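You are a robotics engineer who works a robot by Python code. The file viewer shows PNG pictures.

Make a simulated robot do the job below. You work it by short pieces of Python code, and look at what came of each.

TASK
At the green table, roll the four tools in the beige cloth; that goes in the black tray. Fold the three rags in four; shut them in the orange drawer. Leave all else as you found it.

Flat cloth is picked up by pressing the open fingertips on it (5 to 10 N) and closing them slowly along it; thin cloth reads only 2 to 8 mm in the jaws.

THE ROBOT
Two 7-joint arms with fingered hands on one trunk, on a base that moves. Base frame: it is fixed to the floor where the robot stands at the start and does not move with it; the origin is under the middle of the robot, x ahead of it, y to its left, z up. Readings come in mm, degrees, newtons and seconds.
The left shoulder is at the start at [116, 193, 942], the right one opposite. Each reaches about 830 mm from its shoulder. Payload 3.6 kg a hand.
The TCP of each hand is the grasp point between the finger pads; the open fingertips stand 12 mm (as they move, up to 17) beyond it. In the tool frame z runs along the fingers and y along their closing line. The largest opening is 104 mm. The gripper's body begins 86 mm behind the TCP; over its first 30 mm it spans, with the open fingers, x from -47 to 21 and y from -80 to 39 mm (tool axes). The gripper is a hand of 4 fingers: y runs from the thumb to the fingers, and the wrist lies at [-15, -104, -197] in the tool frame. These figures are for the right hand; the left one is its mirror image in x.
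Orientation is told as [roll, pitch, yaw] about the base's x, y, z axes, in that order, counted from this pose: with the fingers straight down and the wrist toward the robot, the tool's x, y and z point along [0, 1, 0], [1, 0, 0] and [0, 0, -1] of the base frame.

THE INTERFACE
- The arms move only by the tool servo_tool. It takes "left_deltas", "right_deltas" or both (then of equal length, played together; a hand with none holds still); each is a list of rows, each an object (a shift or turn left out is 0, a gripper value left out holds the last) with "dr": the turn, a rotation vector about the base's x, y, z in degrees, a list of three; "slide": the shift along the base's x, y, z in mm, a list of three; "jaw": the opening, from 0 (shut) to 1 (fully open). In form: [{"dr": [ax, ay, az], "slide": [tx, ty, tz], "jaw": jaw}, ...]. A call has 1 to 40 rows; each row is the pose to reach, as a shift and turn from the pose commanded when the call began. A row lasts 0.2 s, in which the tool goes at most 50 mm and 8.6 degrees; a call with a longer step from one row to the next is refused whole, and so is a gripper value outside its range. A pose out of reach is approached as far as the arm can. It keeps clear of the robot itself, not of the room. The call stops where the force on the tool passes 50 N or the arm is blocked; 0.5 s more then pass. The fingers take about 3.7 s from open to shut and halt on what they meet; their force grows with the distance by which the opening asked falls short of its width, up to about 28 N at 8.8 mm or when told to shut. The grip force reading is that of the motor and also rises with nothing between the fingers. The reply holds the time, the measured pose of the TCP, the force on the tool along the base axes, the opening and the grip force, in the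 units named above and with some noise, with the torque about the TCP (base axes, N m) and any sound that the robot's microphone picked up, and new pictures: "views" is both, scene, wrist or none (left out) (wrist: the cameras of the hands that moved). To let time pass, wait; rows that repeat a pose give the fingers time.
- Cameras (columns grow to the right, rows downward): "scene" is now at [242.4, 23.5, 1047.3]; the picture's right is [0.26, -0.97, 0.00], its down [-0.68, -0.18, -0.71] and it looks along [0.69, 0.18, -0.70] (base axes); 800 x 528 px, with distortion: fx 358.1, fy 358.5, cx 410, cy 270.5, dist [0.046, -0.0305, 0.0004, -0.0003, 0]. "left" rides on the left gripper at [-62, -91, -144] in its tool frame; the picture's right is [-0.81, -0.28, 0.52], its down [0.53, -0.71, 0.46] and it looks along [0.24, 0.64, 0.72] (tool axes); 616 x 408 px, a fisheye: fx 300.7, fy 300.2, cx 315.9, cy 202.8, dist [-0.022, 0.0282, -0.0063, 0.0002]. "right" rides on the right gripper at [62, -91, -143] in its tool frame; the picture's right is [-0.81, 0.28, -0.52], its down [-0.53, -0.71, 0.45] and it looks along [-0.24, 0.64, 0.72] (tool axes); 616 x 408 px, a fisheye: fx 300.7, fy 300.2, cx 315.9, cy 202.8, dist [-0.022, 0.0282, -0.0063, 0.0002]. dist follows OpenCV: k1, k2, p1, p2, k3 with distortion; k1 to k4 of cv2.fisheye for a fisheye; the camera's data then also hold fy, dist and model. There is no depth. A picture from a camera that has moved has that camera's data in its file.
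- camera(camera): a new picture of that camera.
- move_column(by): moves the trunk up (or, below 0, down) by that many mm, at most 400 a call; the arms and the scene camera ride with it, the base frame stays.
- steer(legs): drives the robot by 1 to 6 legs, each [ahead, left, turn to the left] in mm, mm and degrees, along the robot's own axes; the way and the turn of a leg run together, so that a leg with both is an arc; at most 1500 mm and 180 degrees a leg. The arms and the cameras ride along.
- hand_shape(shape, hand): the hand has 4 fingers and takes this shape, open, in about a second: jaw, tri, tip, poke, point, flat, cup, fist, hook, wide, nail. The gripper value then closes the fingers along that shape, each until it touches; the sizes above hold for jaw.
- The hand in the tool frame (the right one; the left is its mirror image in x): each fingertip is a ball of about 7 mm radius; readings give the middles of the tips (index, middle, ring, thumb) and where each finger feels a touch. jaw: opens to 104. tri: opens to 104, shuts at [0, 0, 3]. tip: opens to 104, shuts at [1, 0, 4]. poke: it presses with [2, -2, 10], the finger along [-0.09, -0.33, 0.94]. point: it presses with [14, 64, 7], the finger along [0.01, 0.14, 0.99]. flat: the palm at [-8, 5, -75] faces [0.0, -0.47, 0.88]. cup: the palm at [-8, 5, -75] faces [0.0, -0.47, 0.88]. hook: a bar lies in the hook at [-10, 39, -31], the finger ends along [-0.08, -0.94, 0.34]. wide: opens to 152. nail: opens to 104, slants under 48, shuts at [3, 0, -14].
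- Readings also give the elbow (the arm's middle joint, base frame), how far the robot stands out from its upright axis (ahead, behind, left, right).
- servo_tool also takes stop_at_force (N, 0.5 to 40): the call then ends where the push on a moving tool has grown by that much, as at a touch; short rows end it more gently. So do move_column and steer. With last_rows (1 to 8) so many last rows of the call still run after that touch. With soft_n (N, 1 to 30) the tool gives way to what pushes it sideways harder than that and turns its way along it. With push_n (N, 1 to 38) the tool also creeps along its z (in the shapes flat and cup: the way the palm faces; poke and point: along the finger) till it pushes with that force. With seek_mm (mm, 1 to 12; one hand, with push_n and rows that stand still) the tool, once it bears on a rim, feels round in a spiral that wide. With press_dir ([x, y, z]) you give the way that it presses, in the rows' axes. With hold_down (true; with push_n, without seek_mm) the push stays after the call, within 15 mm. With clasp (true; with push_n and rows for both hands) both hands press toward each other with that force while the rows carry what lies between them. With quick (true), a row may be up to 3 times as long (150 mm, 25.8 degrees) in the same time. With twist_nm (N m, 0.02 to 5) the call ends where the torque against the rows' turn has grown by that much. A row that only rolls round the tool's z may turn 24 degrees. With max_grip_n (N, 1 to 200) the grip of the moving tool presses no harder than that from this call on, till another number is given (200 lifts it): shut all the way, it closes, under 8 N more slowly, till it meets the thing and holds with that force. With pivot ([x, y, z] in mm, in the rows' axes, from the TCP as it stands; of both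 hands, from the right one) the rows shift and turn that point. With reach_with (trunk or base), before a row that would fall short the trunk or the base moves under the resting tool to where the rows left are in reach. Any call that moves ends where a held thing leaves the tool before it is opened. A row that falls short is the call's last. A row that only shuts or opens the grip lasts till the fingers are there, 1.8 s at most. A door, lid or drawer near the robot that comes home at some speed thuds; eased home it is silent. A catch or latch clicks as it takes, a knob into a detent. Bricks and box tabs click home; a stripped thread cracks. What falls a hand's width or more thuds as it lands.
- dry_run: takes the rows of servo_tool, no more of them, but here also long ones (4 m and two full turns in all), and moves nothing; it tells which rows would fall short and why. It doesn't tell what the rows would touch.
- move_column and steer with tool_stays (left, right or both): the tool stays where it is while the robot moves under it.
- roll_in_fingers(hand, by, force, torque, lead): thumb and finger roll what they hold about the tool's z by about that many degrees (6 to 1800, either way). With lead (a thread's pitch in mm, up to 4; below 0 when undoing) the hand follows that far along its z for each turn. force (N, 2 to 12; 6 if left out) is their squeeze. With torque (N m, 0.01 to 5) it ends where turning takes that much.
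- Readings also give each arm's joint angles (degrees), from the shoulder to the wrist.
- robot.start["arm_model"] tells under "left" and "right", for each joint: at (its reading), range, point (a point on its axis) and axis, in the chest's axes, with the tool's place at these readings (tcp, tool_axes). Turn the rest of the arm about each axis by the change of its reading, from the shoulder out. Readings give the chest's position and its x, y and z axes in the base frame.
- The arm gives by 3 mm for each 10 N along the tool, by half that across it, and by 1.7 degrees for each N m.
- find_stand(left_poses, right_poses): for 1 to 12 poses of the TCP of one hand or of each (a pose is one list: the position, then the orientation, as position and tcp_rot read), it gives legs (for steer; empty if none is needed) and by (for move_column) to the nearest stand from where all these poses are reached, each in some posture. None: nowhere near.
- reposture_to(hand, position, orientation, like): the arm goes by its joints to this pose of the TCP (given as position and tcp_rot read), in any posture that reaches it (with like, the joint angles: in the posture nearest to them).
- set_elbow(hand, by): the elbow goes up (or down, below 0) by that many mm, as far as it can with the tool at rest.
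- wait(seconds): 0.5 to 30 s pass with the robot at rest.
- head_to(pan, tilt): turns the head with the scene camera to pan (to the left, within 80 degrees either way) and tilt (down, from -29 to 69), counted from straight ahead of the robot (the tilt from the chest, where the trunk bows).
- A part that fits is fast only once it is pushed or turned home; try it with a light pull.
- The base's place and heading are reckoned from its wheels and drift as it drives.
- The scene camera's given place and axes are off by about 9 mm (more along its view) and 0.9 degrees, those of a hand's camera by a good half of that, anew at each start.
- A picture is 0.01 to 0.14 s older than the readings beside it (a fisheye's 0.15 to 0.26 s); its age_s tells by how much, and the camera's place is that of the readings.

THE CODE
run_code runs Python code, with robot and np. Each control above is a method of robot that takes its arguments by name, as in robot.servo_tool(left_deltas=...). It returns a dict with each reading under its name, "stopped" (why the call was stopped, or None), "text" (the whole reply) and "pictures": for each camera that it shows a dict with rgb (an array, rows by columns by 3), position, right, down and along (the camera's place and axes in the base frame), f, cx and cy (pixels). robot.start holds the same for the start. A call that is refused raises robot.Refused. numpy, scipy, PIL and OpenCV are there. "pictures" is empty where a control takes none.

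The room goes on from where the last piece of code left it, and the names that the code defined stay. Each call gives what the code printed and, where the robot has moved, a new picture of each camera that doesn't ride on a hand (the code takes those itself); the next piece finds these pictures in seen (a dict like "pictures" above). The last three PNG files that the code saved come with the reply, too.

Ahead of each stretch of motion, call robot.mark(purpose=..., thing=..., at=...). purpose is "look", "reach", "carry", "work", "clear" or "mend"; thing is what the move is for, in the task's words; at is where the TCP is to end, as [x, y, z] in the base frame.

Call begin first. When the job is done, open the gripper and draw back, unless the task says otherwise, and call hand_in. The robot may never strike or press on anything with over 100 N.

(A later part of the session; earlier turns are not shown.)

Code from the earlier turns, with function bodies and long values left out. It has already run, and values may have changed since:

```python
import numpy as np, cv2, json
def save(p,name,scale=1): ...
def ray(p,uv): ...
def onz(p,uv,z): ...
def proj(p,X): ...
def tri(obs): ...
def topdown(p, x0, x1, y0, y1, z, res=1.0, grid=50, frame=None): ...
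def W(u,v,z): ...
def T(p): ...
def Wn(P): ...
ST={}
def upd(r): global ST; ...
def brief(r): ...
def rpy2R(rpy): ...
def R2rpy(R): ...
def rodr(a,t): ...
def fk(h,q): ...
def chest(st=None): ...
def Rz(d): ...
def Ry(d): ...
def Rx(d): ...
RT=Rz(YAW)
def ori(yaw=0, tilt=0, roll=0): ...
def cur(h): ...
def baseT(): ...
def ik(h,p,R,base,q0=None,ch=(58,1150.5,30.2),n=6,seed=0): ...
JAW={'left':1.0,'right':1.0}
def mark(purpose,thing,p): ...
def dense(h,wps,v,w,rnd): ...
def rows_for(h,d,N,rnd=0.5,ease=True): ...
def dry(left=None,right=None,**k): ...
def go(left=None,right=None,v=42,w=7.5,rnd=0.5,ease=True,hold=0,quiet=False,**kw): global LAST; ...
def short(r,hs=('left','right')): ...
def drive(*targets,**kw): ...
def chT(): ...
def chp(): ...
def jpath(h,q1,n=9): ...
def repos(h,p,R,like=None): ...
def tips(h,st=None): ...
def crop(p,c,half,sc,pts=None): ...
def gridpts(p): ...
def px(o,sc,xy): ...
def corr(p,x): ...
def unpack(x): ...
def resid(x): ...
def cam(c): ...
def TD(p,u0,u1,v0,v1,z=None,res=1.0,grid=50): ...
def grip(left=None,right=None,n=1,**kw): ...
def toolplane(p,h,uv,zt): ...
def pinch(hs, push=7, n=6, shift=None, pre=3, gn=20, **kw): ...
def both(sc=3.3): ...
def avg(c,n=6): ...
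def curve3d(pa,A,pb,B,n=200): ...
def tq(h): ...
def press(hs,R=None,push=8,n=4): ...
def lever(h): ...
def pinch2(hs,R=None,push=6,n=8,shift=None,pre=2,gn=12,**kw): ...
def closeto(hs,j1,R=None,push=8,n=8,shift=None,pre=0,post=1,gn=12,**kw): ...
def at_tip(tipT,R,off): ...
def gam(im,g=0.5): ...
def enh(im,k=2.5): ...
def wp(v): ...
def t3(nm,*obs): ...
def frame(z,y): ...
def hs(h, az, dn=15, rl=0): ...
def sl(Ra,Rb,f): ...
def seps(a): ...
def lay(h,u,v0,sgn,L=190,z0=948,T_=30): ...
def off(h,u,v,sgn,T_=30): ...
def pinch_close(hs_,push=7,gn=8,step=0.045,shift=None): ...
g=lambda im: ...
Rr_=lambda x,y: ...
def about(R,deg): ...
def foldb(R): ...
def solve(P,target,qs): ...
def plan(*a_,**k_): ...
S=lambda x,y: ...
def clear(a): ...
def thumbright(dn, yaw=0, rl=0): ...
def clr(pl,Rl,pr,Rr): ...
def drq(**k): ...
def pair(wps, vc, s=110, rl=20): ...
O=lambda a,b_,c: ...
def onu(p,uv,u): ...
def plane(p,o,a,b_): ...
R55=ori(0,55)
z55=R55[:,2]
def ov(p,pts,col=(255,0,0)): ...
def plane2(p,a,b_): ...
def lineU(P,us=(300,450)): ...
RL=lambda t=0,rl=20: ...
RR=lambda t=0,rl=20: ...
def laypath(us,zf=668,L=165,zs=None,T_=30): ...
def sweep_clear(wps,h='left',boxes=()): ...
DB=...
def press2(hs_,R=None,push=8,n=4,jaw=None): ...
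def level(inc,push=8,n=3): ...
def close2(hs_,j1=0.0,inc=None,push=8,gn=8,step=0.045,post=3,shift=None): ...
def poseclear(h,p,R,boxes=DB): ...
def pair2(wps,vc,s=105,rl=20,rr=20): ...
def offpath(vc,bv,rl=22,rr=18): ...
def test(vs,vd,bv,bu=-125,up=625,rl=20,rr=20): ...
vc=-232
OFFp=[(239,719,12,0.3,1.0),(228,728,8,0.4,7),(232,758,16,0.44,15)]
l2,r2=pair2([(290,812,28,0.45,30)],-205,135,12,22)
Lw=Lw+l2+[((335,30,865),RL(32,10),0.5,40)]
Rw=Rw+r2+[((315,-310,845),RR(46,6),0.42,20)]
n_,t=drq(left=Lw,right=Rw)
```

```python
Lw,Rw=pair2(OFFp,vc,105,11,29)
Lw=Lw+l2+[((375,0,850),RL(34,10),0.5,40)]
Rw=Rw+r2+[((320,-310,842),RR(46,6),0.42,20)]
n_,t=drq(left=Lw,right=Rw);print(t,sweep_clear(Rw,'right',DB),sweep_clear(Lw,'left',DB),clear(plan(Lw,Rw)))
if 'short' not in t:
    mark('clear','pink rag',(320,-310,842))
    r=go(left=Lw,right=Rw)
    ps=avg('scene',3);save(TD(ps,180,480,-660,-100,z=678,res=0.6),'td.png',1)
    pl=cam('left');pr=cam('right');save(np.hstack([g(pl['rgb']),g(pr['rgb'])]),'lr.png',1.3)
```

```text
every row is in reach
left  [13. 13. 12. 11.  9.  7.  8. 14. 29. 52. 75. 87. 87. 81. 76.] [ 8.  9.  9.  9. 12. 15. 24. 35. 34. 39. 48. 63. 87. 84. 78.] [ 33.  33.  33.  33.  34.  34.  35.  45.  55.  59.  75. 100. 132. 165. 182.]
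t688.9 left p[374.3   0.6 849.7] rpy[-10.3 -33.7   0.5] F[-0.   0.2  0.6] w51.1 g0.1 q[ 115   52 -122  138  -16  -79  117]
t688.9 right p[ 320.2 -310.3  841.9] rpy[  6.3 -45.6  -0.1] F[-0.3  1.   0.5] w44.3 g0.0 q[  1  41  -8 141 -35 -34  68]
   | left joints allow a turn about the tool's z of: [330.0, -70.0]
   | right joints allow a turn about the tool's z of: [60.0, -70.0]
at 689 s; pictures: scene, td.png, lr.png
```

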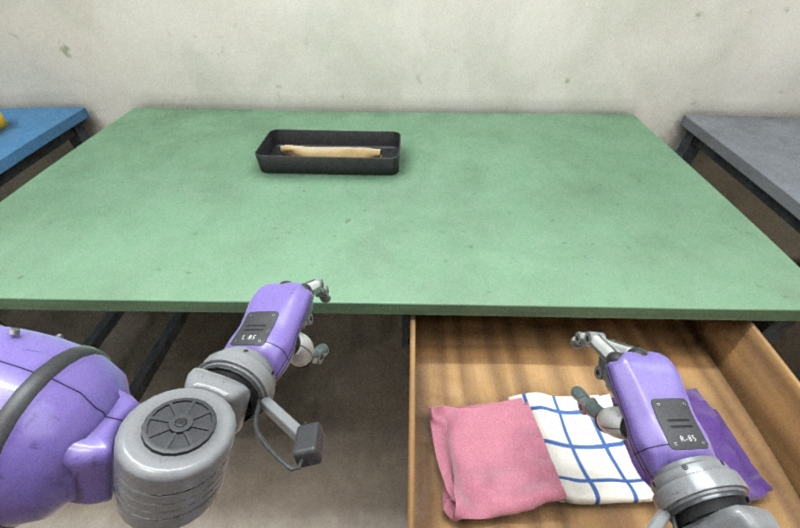

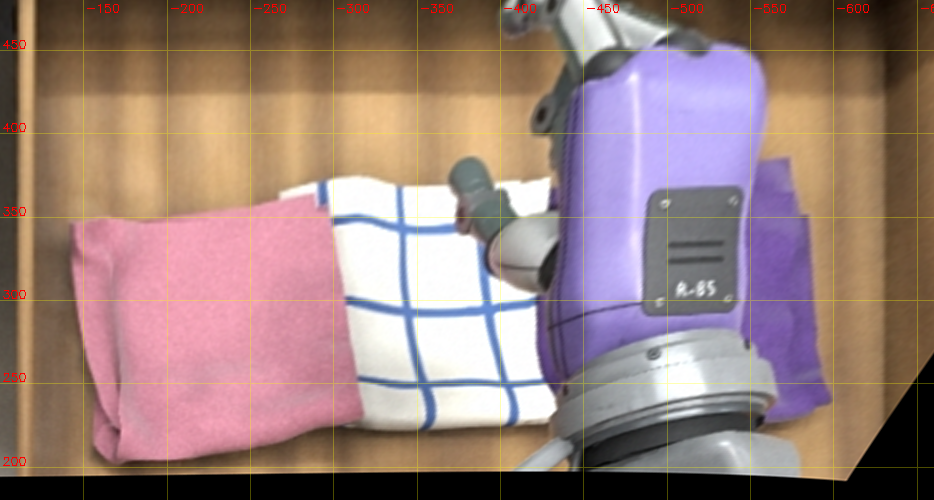

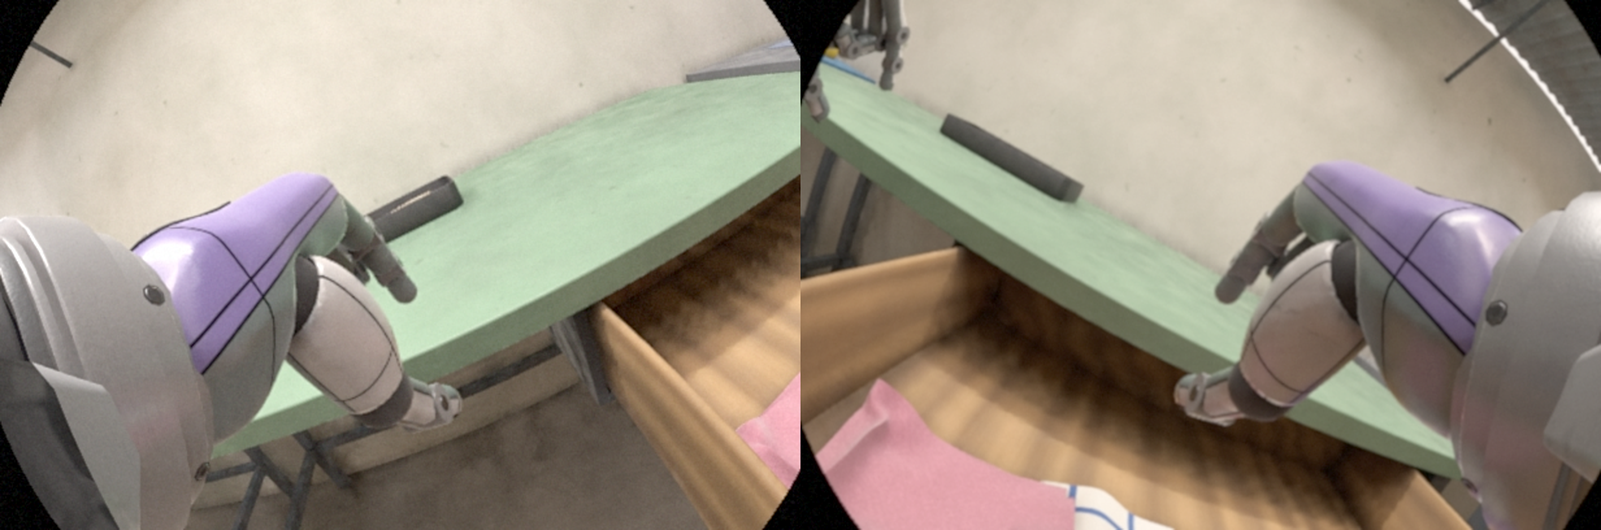

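```python
mark('reach','orange drawer',(150,-390,842))
r=drive((-285,-185,0))
ps=avg('scene',3);pl=avg('left',2);pr=avg('right',2)
save(TD(ps,100,480,-680,-90,z=680,res=0.6),'td.png',1)
save(np.hstack([g(pl['rgb']),g(pr['rgb'])]),'lr.png',1.3)
```

```text
base [-280.48 -186.8     0.  ]
t690.8 left p[211.4 -75.8 849.8] rpy[-10.3 -33.8   0.7] F[0.1 0.5 0.7] w51.1 g0.1 q[ 115   52 -122  138  -16  -79  117]
t690.8 right p[ 157.5 -386.3  841.9] rpy[  6.4 -45.6  -0.1] F[0.1 1.1 0.8] w44.3 g0.0 q[  1  41  -8 141 -35 -34  68]
at 691 s; pictures: scene, td.png, lr.png
```

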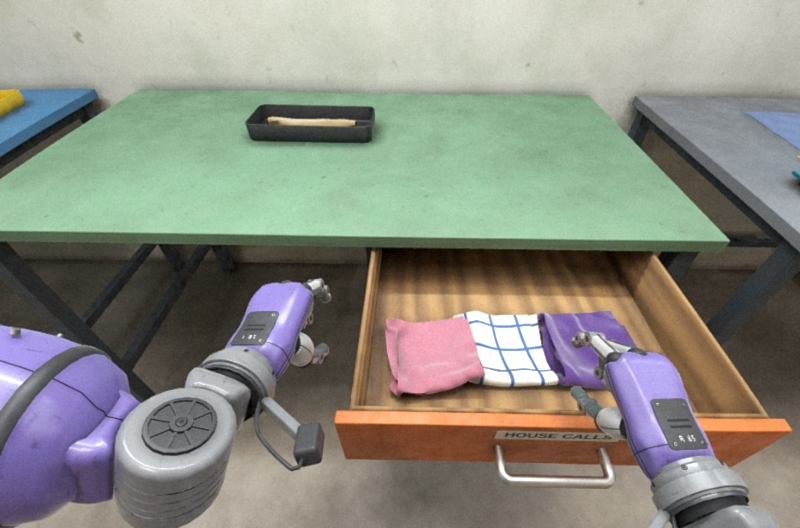

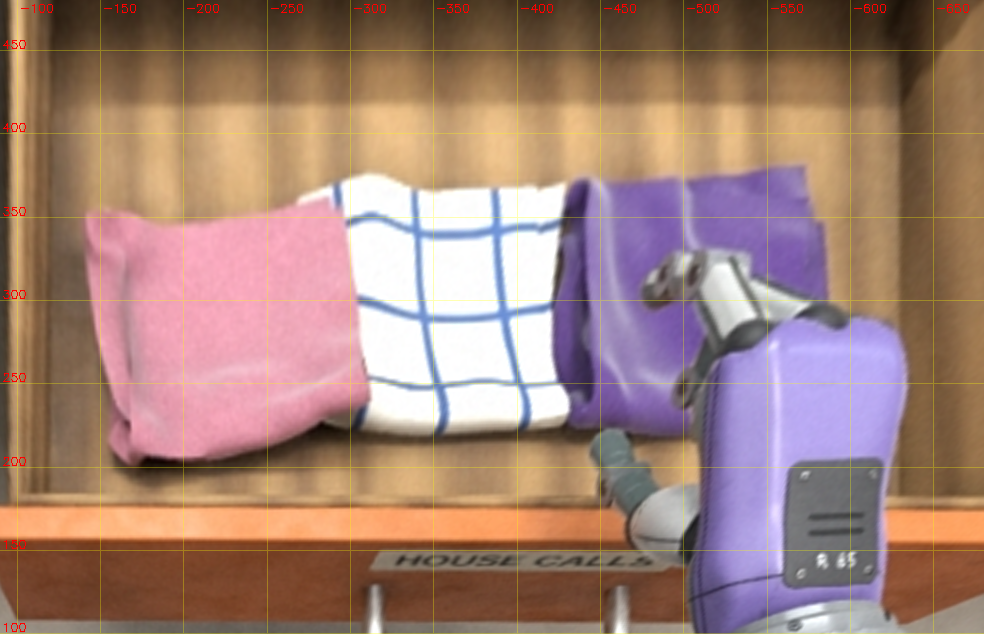

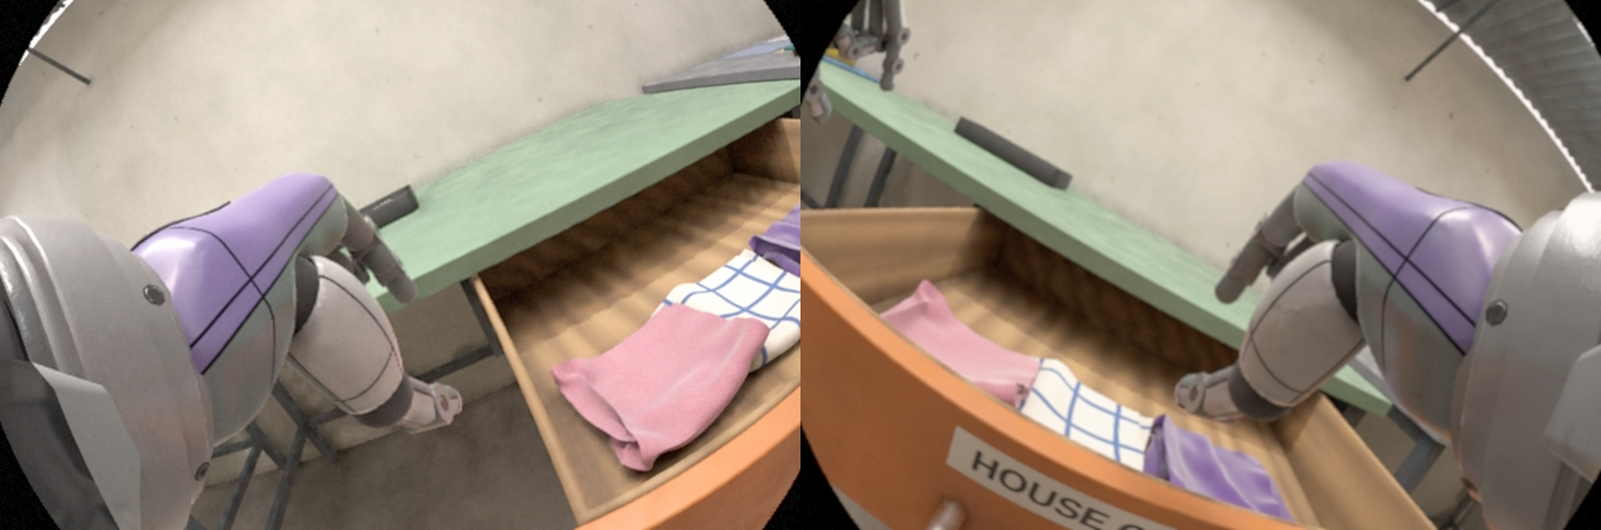

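```python
pl=avg('left',6)
a1,o1=crop(pl,(510,295),(105,85),6);save(g(a1),'a.png',1)
a2,o2=crop(ps,(555,455),(75,45),6);save(a2,'b.png',1);print(o2)
```

```text
(480, 410)
at 691 s; pictures: a.png, b.png
```

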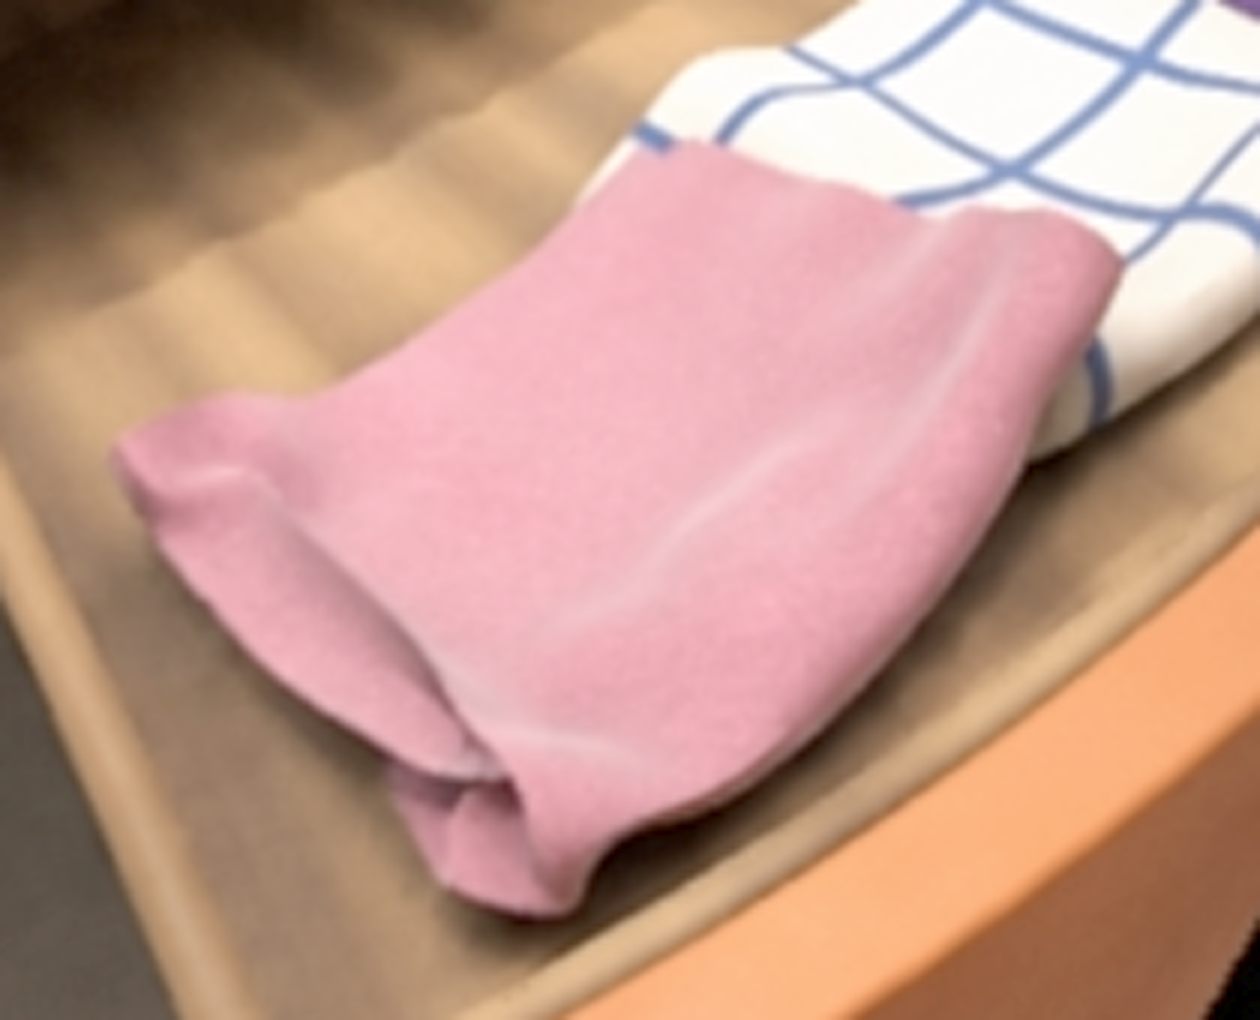

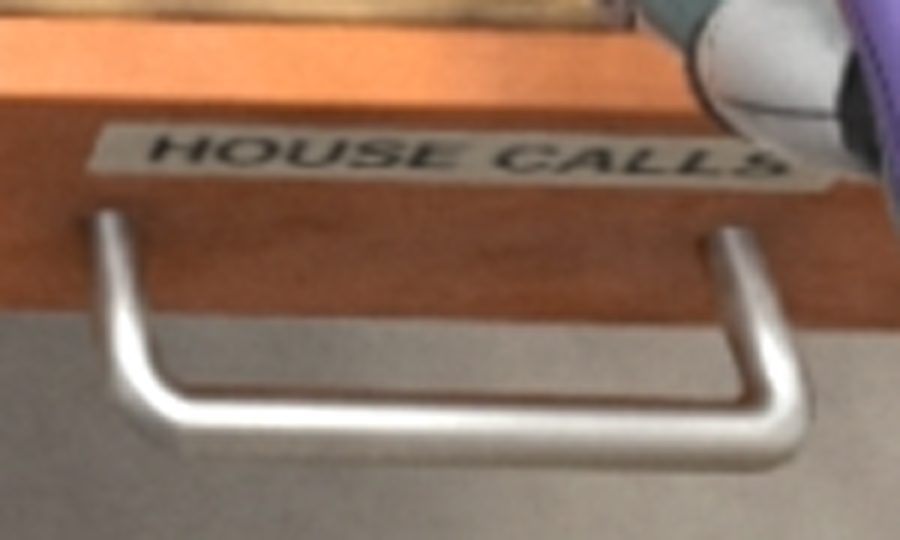

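```python
A=T(onz(ps,px(o2,6,(200,426))[None],707)[0]);B=T(onz(ps,px(o2,6,(740,436))[None],707)[0]);print(A,B)
for x in ((108,222),(732,238)): print('post',T(onz(ps,px(o2,6,x)[None],708)[0]))
ub=(A[0]+B[0])/2
G=np.array([ub,-372,707])+5*z55
Wr=[((95,-384,832),ori(0,56),0.8,22),((42,-378,795),ori(0,60),0.55,20),(G-50*z55,R55,0.42,16)]
print(drq(right=Wr+[(G,R55,None),(G+[340,0,0],R55,None)]));print(sweep_clear(Wr,'right',DB))
```

```text
[  76.72 -320.77  707.  ] [  76.92 -434.62  707.  ]
post [ 116.85 -307.95  708.  ]
post [ 116.3  -447.28  708.  ]
(21, 'every row is in reach\nright ')
[51. 53. 54. 52. 51. 55. 62. 64. 64. 64. 65. 64.]
at 691 s; pictures: scene
```

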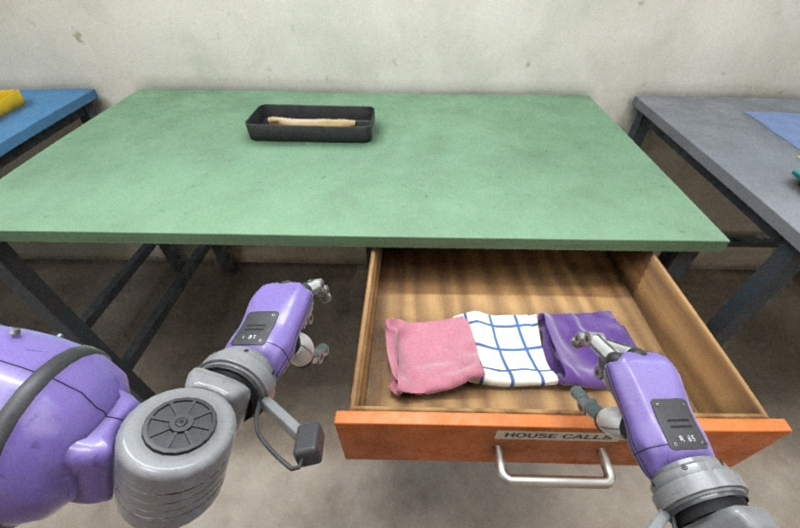

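```python
G=np.array([76.5,-368,707])+5*z55
Wr=[((95,-382,832),ori(0,56),0.8,22),((42,-374,795),ori(0,60),0.55,20),(G-50*z55,R55,0.42,16)]
mark('reach','orange drawer handle',G)
r=upd(robot.hand_shape(shape='jaw',hand='right'));JAW['right']=1.0
r=go(right=Wr,max_grip_n=22)
pr=cam('right');pl=cam('left')
barp=[(76.5,v_,707) for v_ in range(-435,-318,15)]
save(np.hstack([ov(pl,barp),ov(pr,barp)]),'lr.png',1.3)
```

```text
t695.5 right p[  39.7 -367.8  732.8] rpy[  0.1 -55.3   0.1] F[0.2 1.1 0.6] w44.3 g0.1 q[ -17   28  -19  121 -123  -41  132]
   | right joints allow a turn about the tool's z of: [30.0, -120.0]
at 696 s; pictures: scene, lr.png
```

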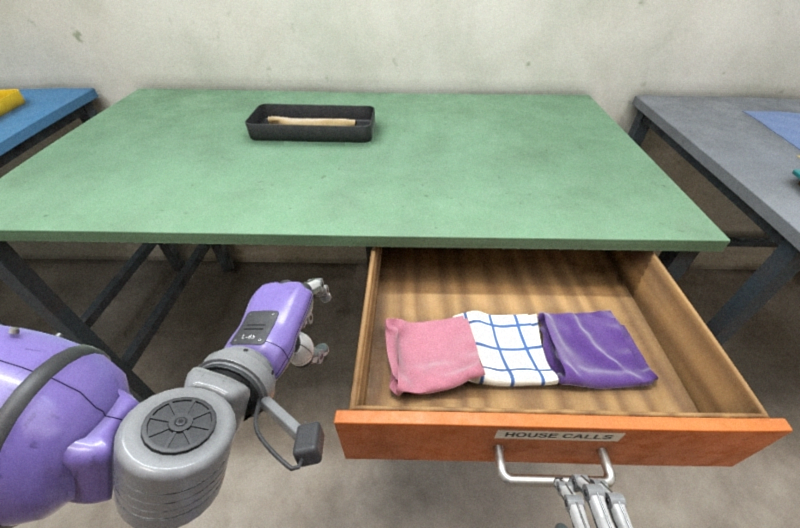

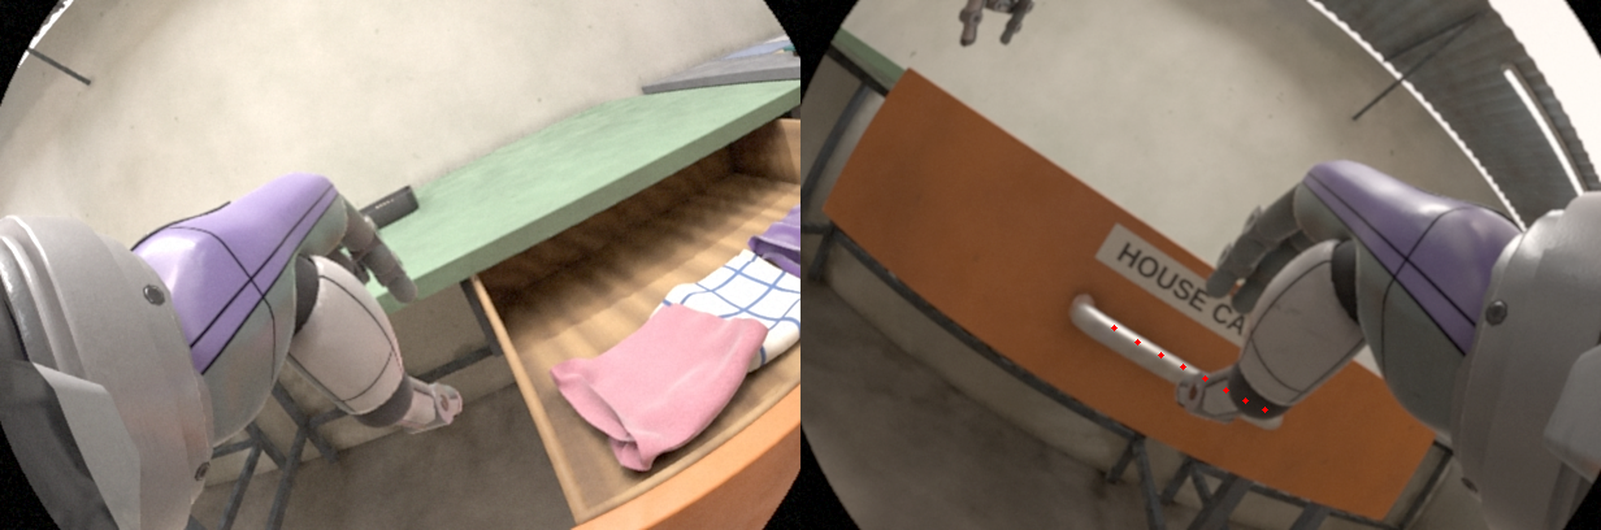

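```python
r=go(right=[(G,R55,None,14)])
if not r['stopped']:
    r=grip(right=0.0,n=2,max_grip_n=22)
    print(ST['right_fingertips'],ST.get('right_touch'))
    p0,R0c=cur('right')
    if ST.get('right_touch') and not r['stopped']:
        ds=np.cumsum([2,4,7,10,13]+[16]*15+[13,10,7,5]);print(ds[-1])
        rows=[{'slide':[float(x) for x in RT@np.array([d_,0,0])]} for d_ in ds]
        t=robot.dry_run(right_deltas=rows+[{'slide':[float(x) for x in RT@np.array([345,0,0])]}])['text'];print(t[:200])
        if 'short' not in t:
            mark('work','orange drawer',p0+[334,0,0])
            r=upd(robot.servo_tool(right_deltas=rows,soft_n=6));short(r,['right']);print(ST['right_fingertips'],ST.get('right_touch'))
```

```text
t697.1 right p[  80.6 -368.1  703.9] rpy[  0.2 -54.9  -0.4] F[-0.2  1.1  0.6] w44.3 g0.0 q[  -8   26  -20  113 -120  -38  132]
   | right joints allow a turn about the tool's z of: [50.0, -260.0]
t699.4 right p[  82.  -368.8  702.9] rpy[ -0.3 -54.8   0. ] F[3.9 0.1 0.4] w2.9 g22.0 q[  -8   26  -20  113 -120  -38  132]
   | right_touch: [[6.3, 2.9, 1.0], [-11.3, 3.2, 0.9], [-28.6, 4.4, 0.5], [0.3, -8.8, 0.7]]
   | right joints allow a turn about the tool's z of: [50.0, -260.0]
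[[6.3, 6.9, 4.6], [-11.1, 7.8, 2.9], [-28.7, 8.7, 0.1], [0.1, -13.6, 2.9]] [[6.3, 2.9, 1.0], [-11.3, 3.2, 0.9], [-28.6, 4.4, 0.5], [0.3, -8.8, 0.7]]
311
every row is in reach
right fingertips at the last pose, as now bent (base frame): [[532.0, -187.0, 707.0], [538.0, -203.0, 709.0], [542.0, -220.0, 712.0], [522.0, -197.0, 691.0]]
t704.6 right p[ 391.  -368.8  693.1] rpy[  0.4 -52.9  -0.8] F[-3.7  2.3  0.6] w0.0 g21.4 q[  47   15  -24   68 -106  -21  128]
   | right_touch: [[8.2, 4.2, -16.2], -, -, [1.0, -5.7, -6.4]]
   | right joints allow a turn about the tool's z of: [100.0, -120.0]
[[7.0, 0.9, 2.8], [-10.9, 0.0, 0.8], [-27.0, 3.4, -1.4], [-0.1, -6.9, 2.1]] [[8.2, 4.2, -16.2], None, None, [1.0, -5.7, -6.4]]
at 705 s; pictures: scene
```

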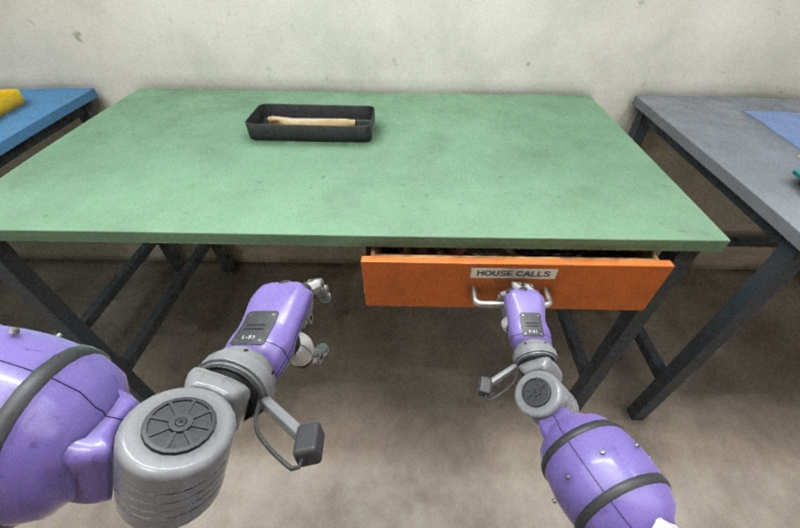

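```python
ds=list(np.arange(4,25,4))+list(np.arange(26,50,2))
rows=[{'slide':[float(x) for x in RT@np.array([d_,0,0])]} for d_ in ds]
r=upd(robot.servo_tool(right_deltas=rows,soft_n=6,stop_at_force=8));short(r,['right']);print(ST['right_fingertips'],ST.get('right_touch'))
print(r['text'][:1200])
pr=cam('right');pl=cam('left');save(np.hstack([g(pl['rgb']),g(pr['rgb'])]),'lr.png',1.3)
```

```text
t708.5 right p[ 437.  -369.7  690. ] rpy[  0.1 -52.8  -0.6] F[-5.4  1.7 -1.9] w0.0 g22.7 q[  59   15  -32   53 -110  -25  140]
   | right_touch: [-, -, -, [0.3, -10.9, -21.7]]
   | right joints allow a turn about the tool's z of: [300.0, -110.0]
[[6.6, -1.2, 3.1], [-10.9, 0.0, 0.8], [-27.0, 3.4, -1.4], [-0.9, -7.5, 0.8]] [None, None, None, [0.3, -10.9, -21.7]]
t: 708.5
left_position: [224.7, 2.8, 849.5]
left_tcp_rot: [-10.3, -33.7, 21.2]
left_wrist_force: [0.0, 0.5, 0.6]
left_wrist_torque: [-0.04, 0.08, -0.08]
left_width: 51.1
left_finger_force: 0.1
left_shape: tip
left_fingertips: [[0.4, 33.5, 3.3], [8.3, -4.0, -47.1], [25.1, -6.8, -55.0], [-0.1, -33.7, 2.6]]
left_joint angles: [115.5, 52.0, -122.0, 138.1, -16.2, -79.2, 117.2]
left_elbow: [-76.0, 225.0, 1066.0]
right_position: [538.8, -193.2, 690.0]
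right_tcp_rot: [0.1, -52.8, 19.9]
right_wrist_force: [-5.7, -0.3, -1.9]
right_wrist_torque: [0.02, -0.13, -0.17]
right_width: 0.0
right_finger_force: 22.7
right_shape: jaw
right_fingertips: [[6.6, -1.2, 3.1], [-10.9, 0.0, 0.8], [-27.0, 3.4, -1.4], [-0.9, -7.5, 0.8]]
right_touch: [-, -, -, [0.3, -10.9, -21.7]]
right_joint angles: [58.8, 14.6, -32.4, 52.6, -110.3, -24.6, 140.1]
right_elbow: [116.0, -429.0, 844.0]
right joints allow a turn about the tool's z of: [300.0, -110.0]
trunk travel left (down, up): [-339.0, 197.0]
robot x, y, heading: [-197.6, -273.6, 20.5]
stands out: [730.0, 280.0, 500.0, 330.0]
chest position: [-137.6, -250.9, 1117.1]
chest axes: [[0.7912, 0.2975, -0.5343], [-0.3519, 0.936, 0.0001], [0.5002, 0.1879, 0.8453]]
head pa
at 709 s; pictures: scene, lr.png
```

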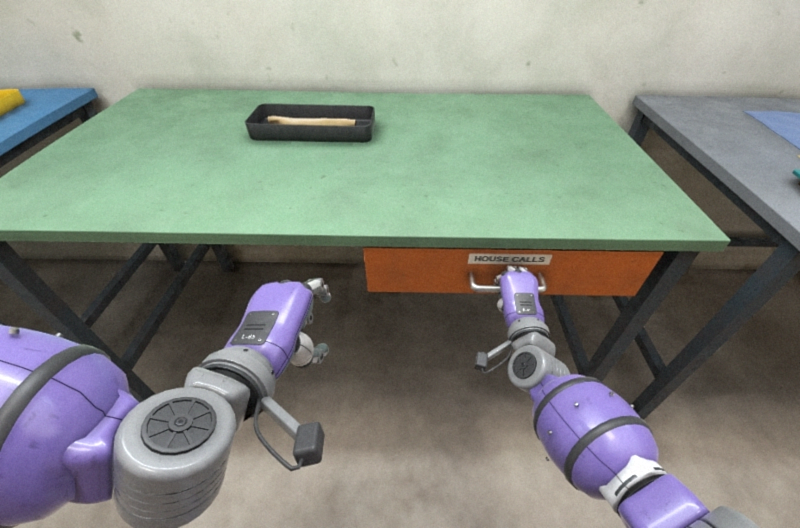

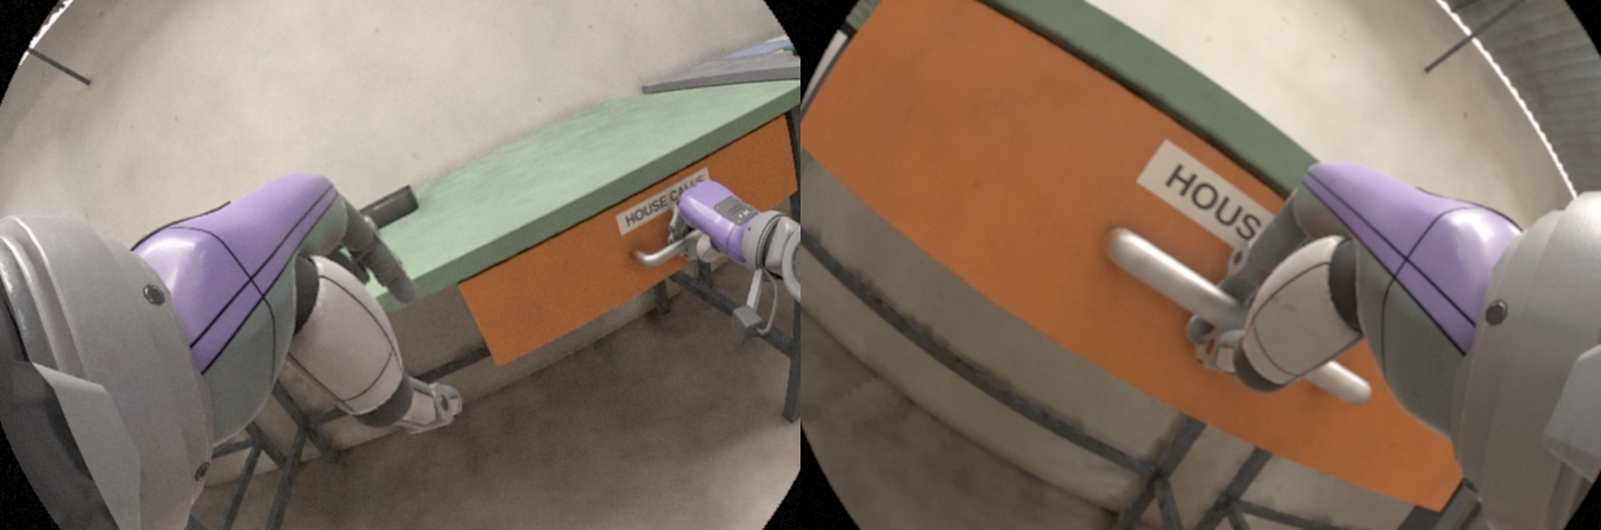

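```python
print(r['stopped'])
ps=avg('scene',4);pl=avg('left',4);pr=avg('right',4)
a1,o1=crop(ps,(490,262),(45,35),8);a2,o2=crop(pl,(490,170),(45,35),8);a3,o3=crop(pr,(290,135),(60,55),6)
save(a1,'a1.png',1);save(g(a2),'a2.png',1);save(g(a3),'a3.png',1)
```

```text
None
at 709 s; pictures: a1.png, a2.png, a3.png
```

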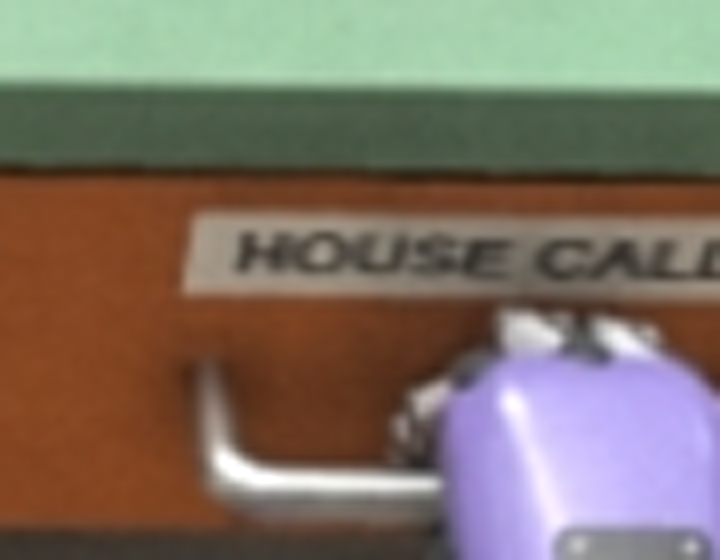

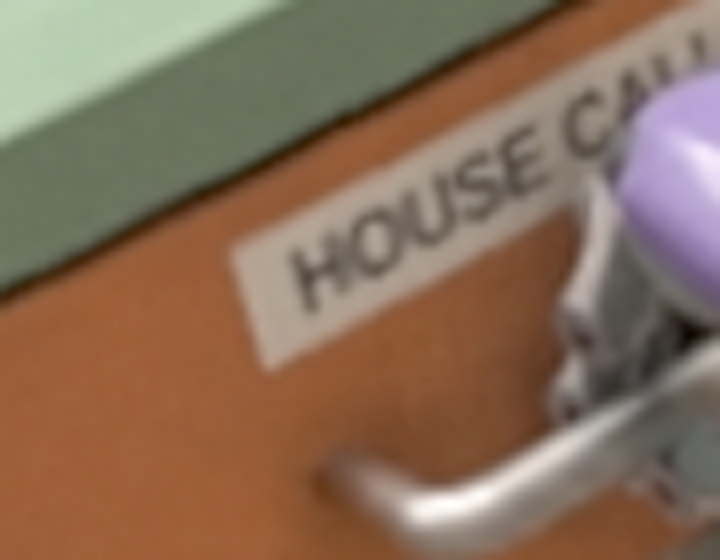

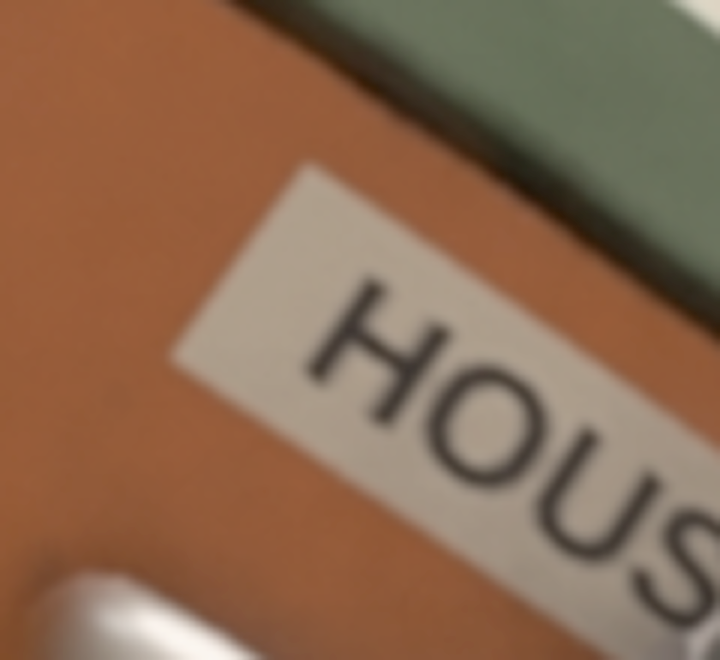

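```python
t3('TL',(ps,px(o1,8,(194,210))),(pl,px(o2,8,(228,248))),(pr,px(o3,6,(308,158))))
t3('BL',(ps,px(o1,8,(180,293))),(pl,px(o2,8,(266,377))),(pr,px(o3,6,(167,358))))
print('edge',T(onz(ps,px(o1,8,(200,86))[None],801)[0]),T(onz(pl,px(o2,8,(140,76))[None],801)[0]))
```

```text
TL [ 453.  -300.4  759.2] [0.9, 1.4, 0.7]
BL [ 452.1 -300.1  732.2] [0.8, 0.8, 0.3]
edge [ 448.3 -295.2  801. ] [ 447.24 -292.32  801.  ]
at 709 s; pictures: none, as the robot has not moved
```

```python
p0,R0c=cur('right');zc=R0c[:,2]
Wr=[(p0-3*zc,R0c,0.12,1.0),(p0-13*zc,R0c,0.32,2.5),(p0-24*zc,R0c,0.42,5),(p0-75*zc,R0c,0.55,16),((255,-385,770),ori(0,50),1.0,18)]
Wl=[((190,-40,820),RL(40,5),1.0,3)]
n_,t=drq(right=Wr,left=Wl);print(n_,t)
if 'short' not in t:
    mark('clear','orange drawer',(255,-385,770))
    r=go(right=Wr,left=Wl)
    ps=avg('scene',4);pl=avg('left',3);pr=avg('right',3)
    save(np.hstack([g(pl['rgb']),g(pr['rgb'])]),'lr.png',1.3)
    a1,o1=crop(ps,(310,122),(80,35),7);save(a1,'tray.png',1)
```

```text
21 every row is in reach
left 
t713.4 left p[189.6 -40.  820.3] rpy[ -5.2 -40.2   0.3] F[ 0.3 -0.1  0.9] w99.0 g0.1 q[ 105   56 -124  137  -34  -85  116]
t713.4 right p[ 257.7 -385.3  774.3] rpy[ -0.1 -49.9   0.2] F[0.1 1.1 0.9] w97.2 g0.1 q[ 22  30 -20 114 -54 -29  78]
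   | left joints allow a turn about the tool's z of: [80.0, -50.0]
   | right joints allow a turn about the tool's z of: [80.0, -110.0]
at 720 s; pictures: scene, lr.png, tray.png
```

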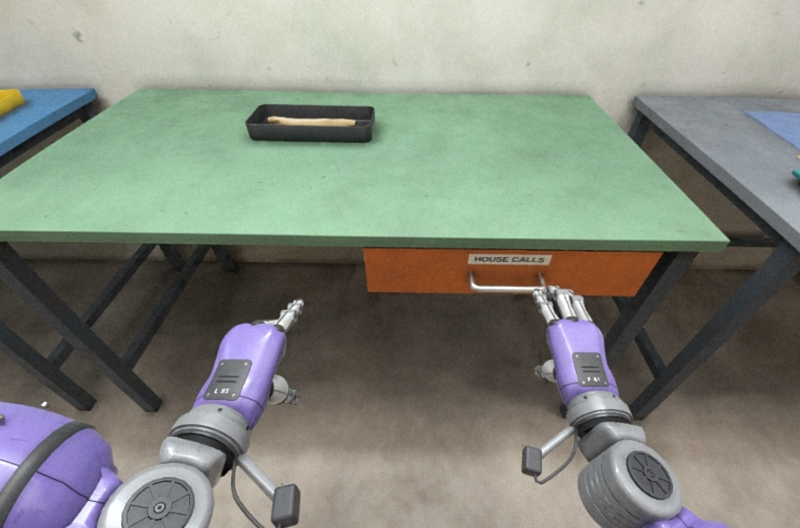

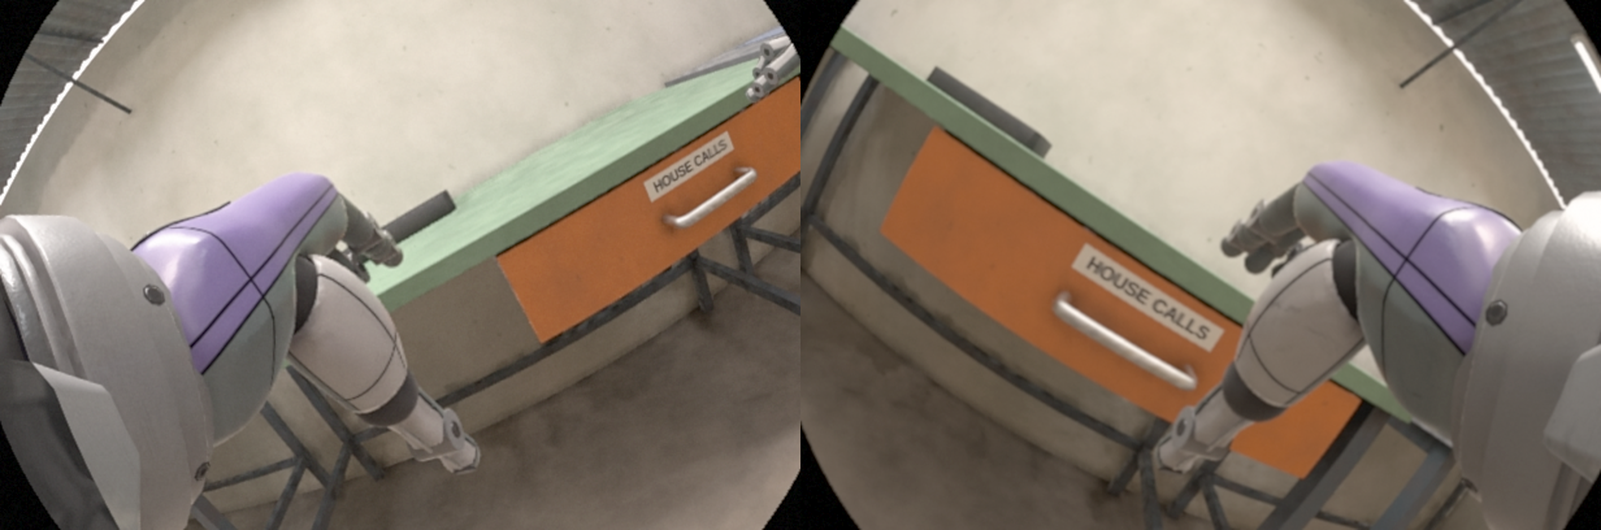

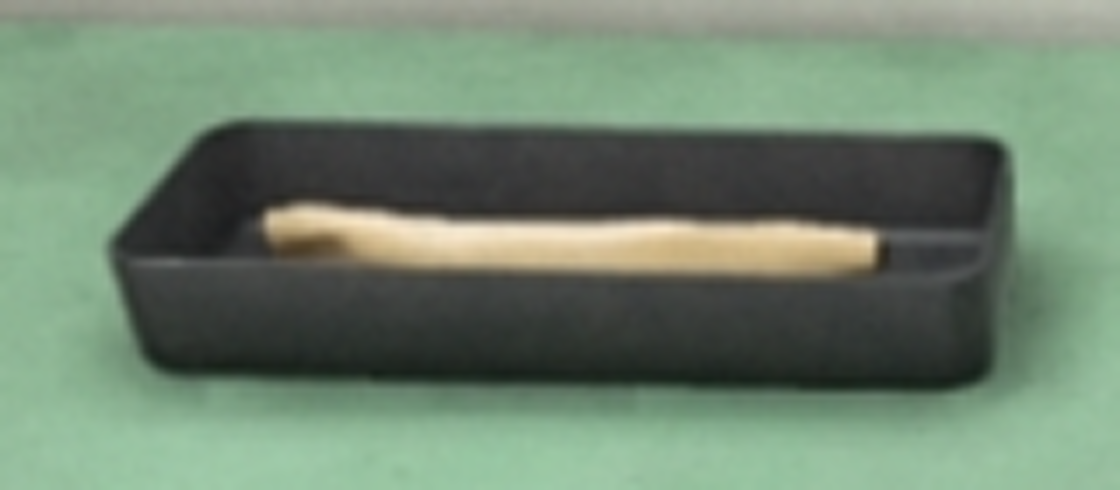

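Request:
hand_in()

```text
Handed in.
```

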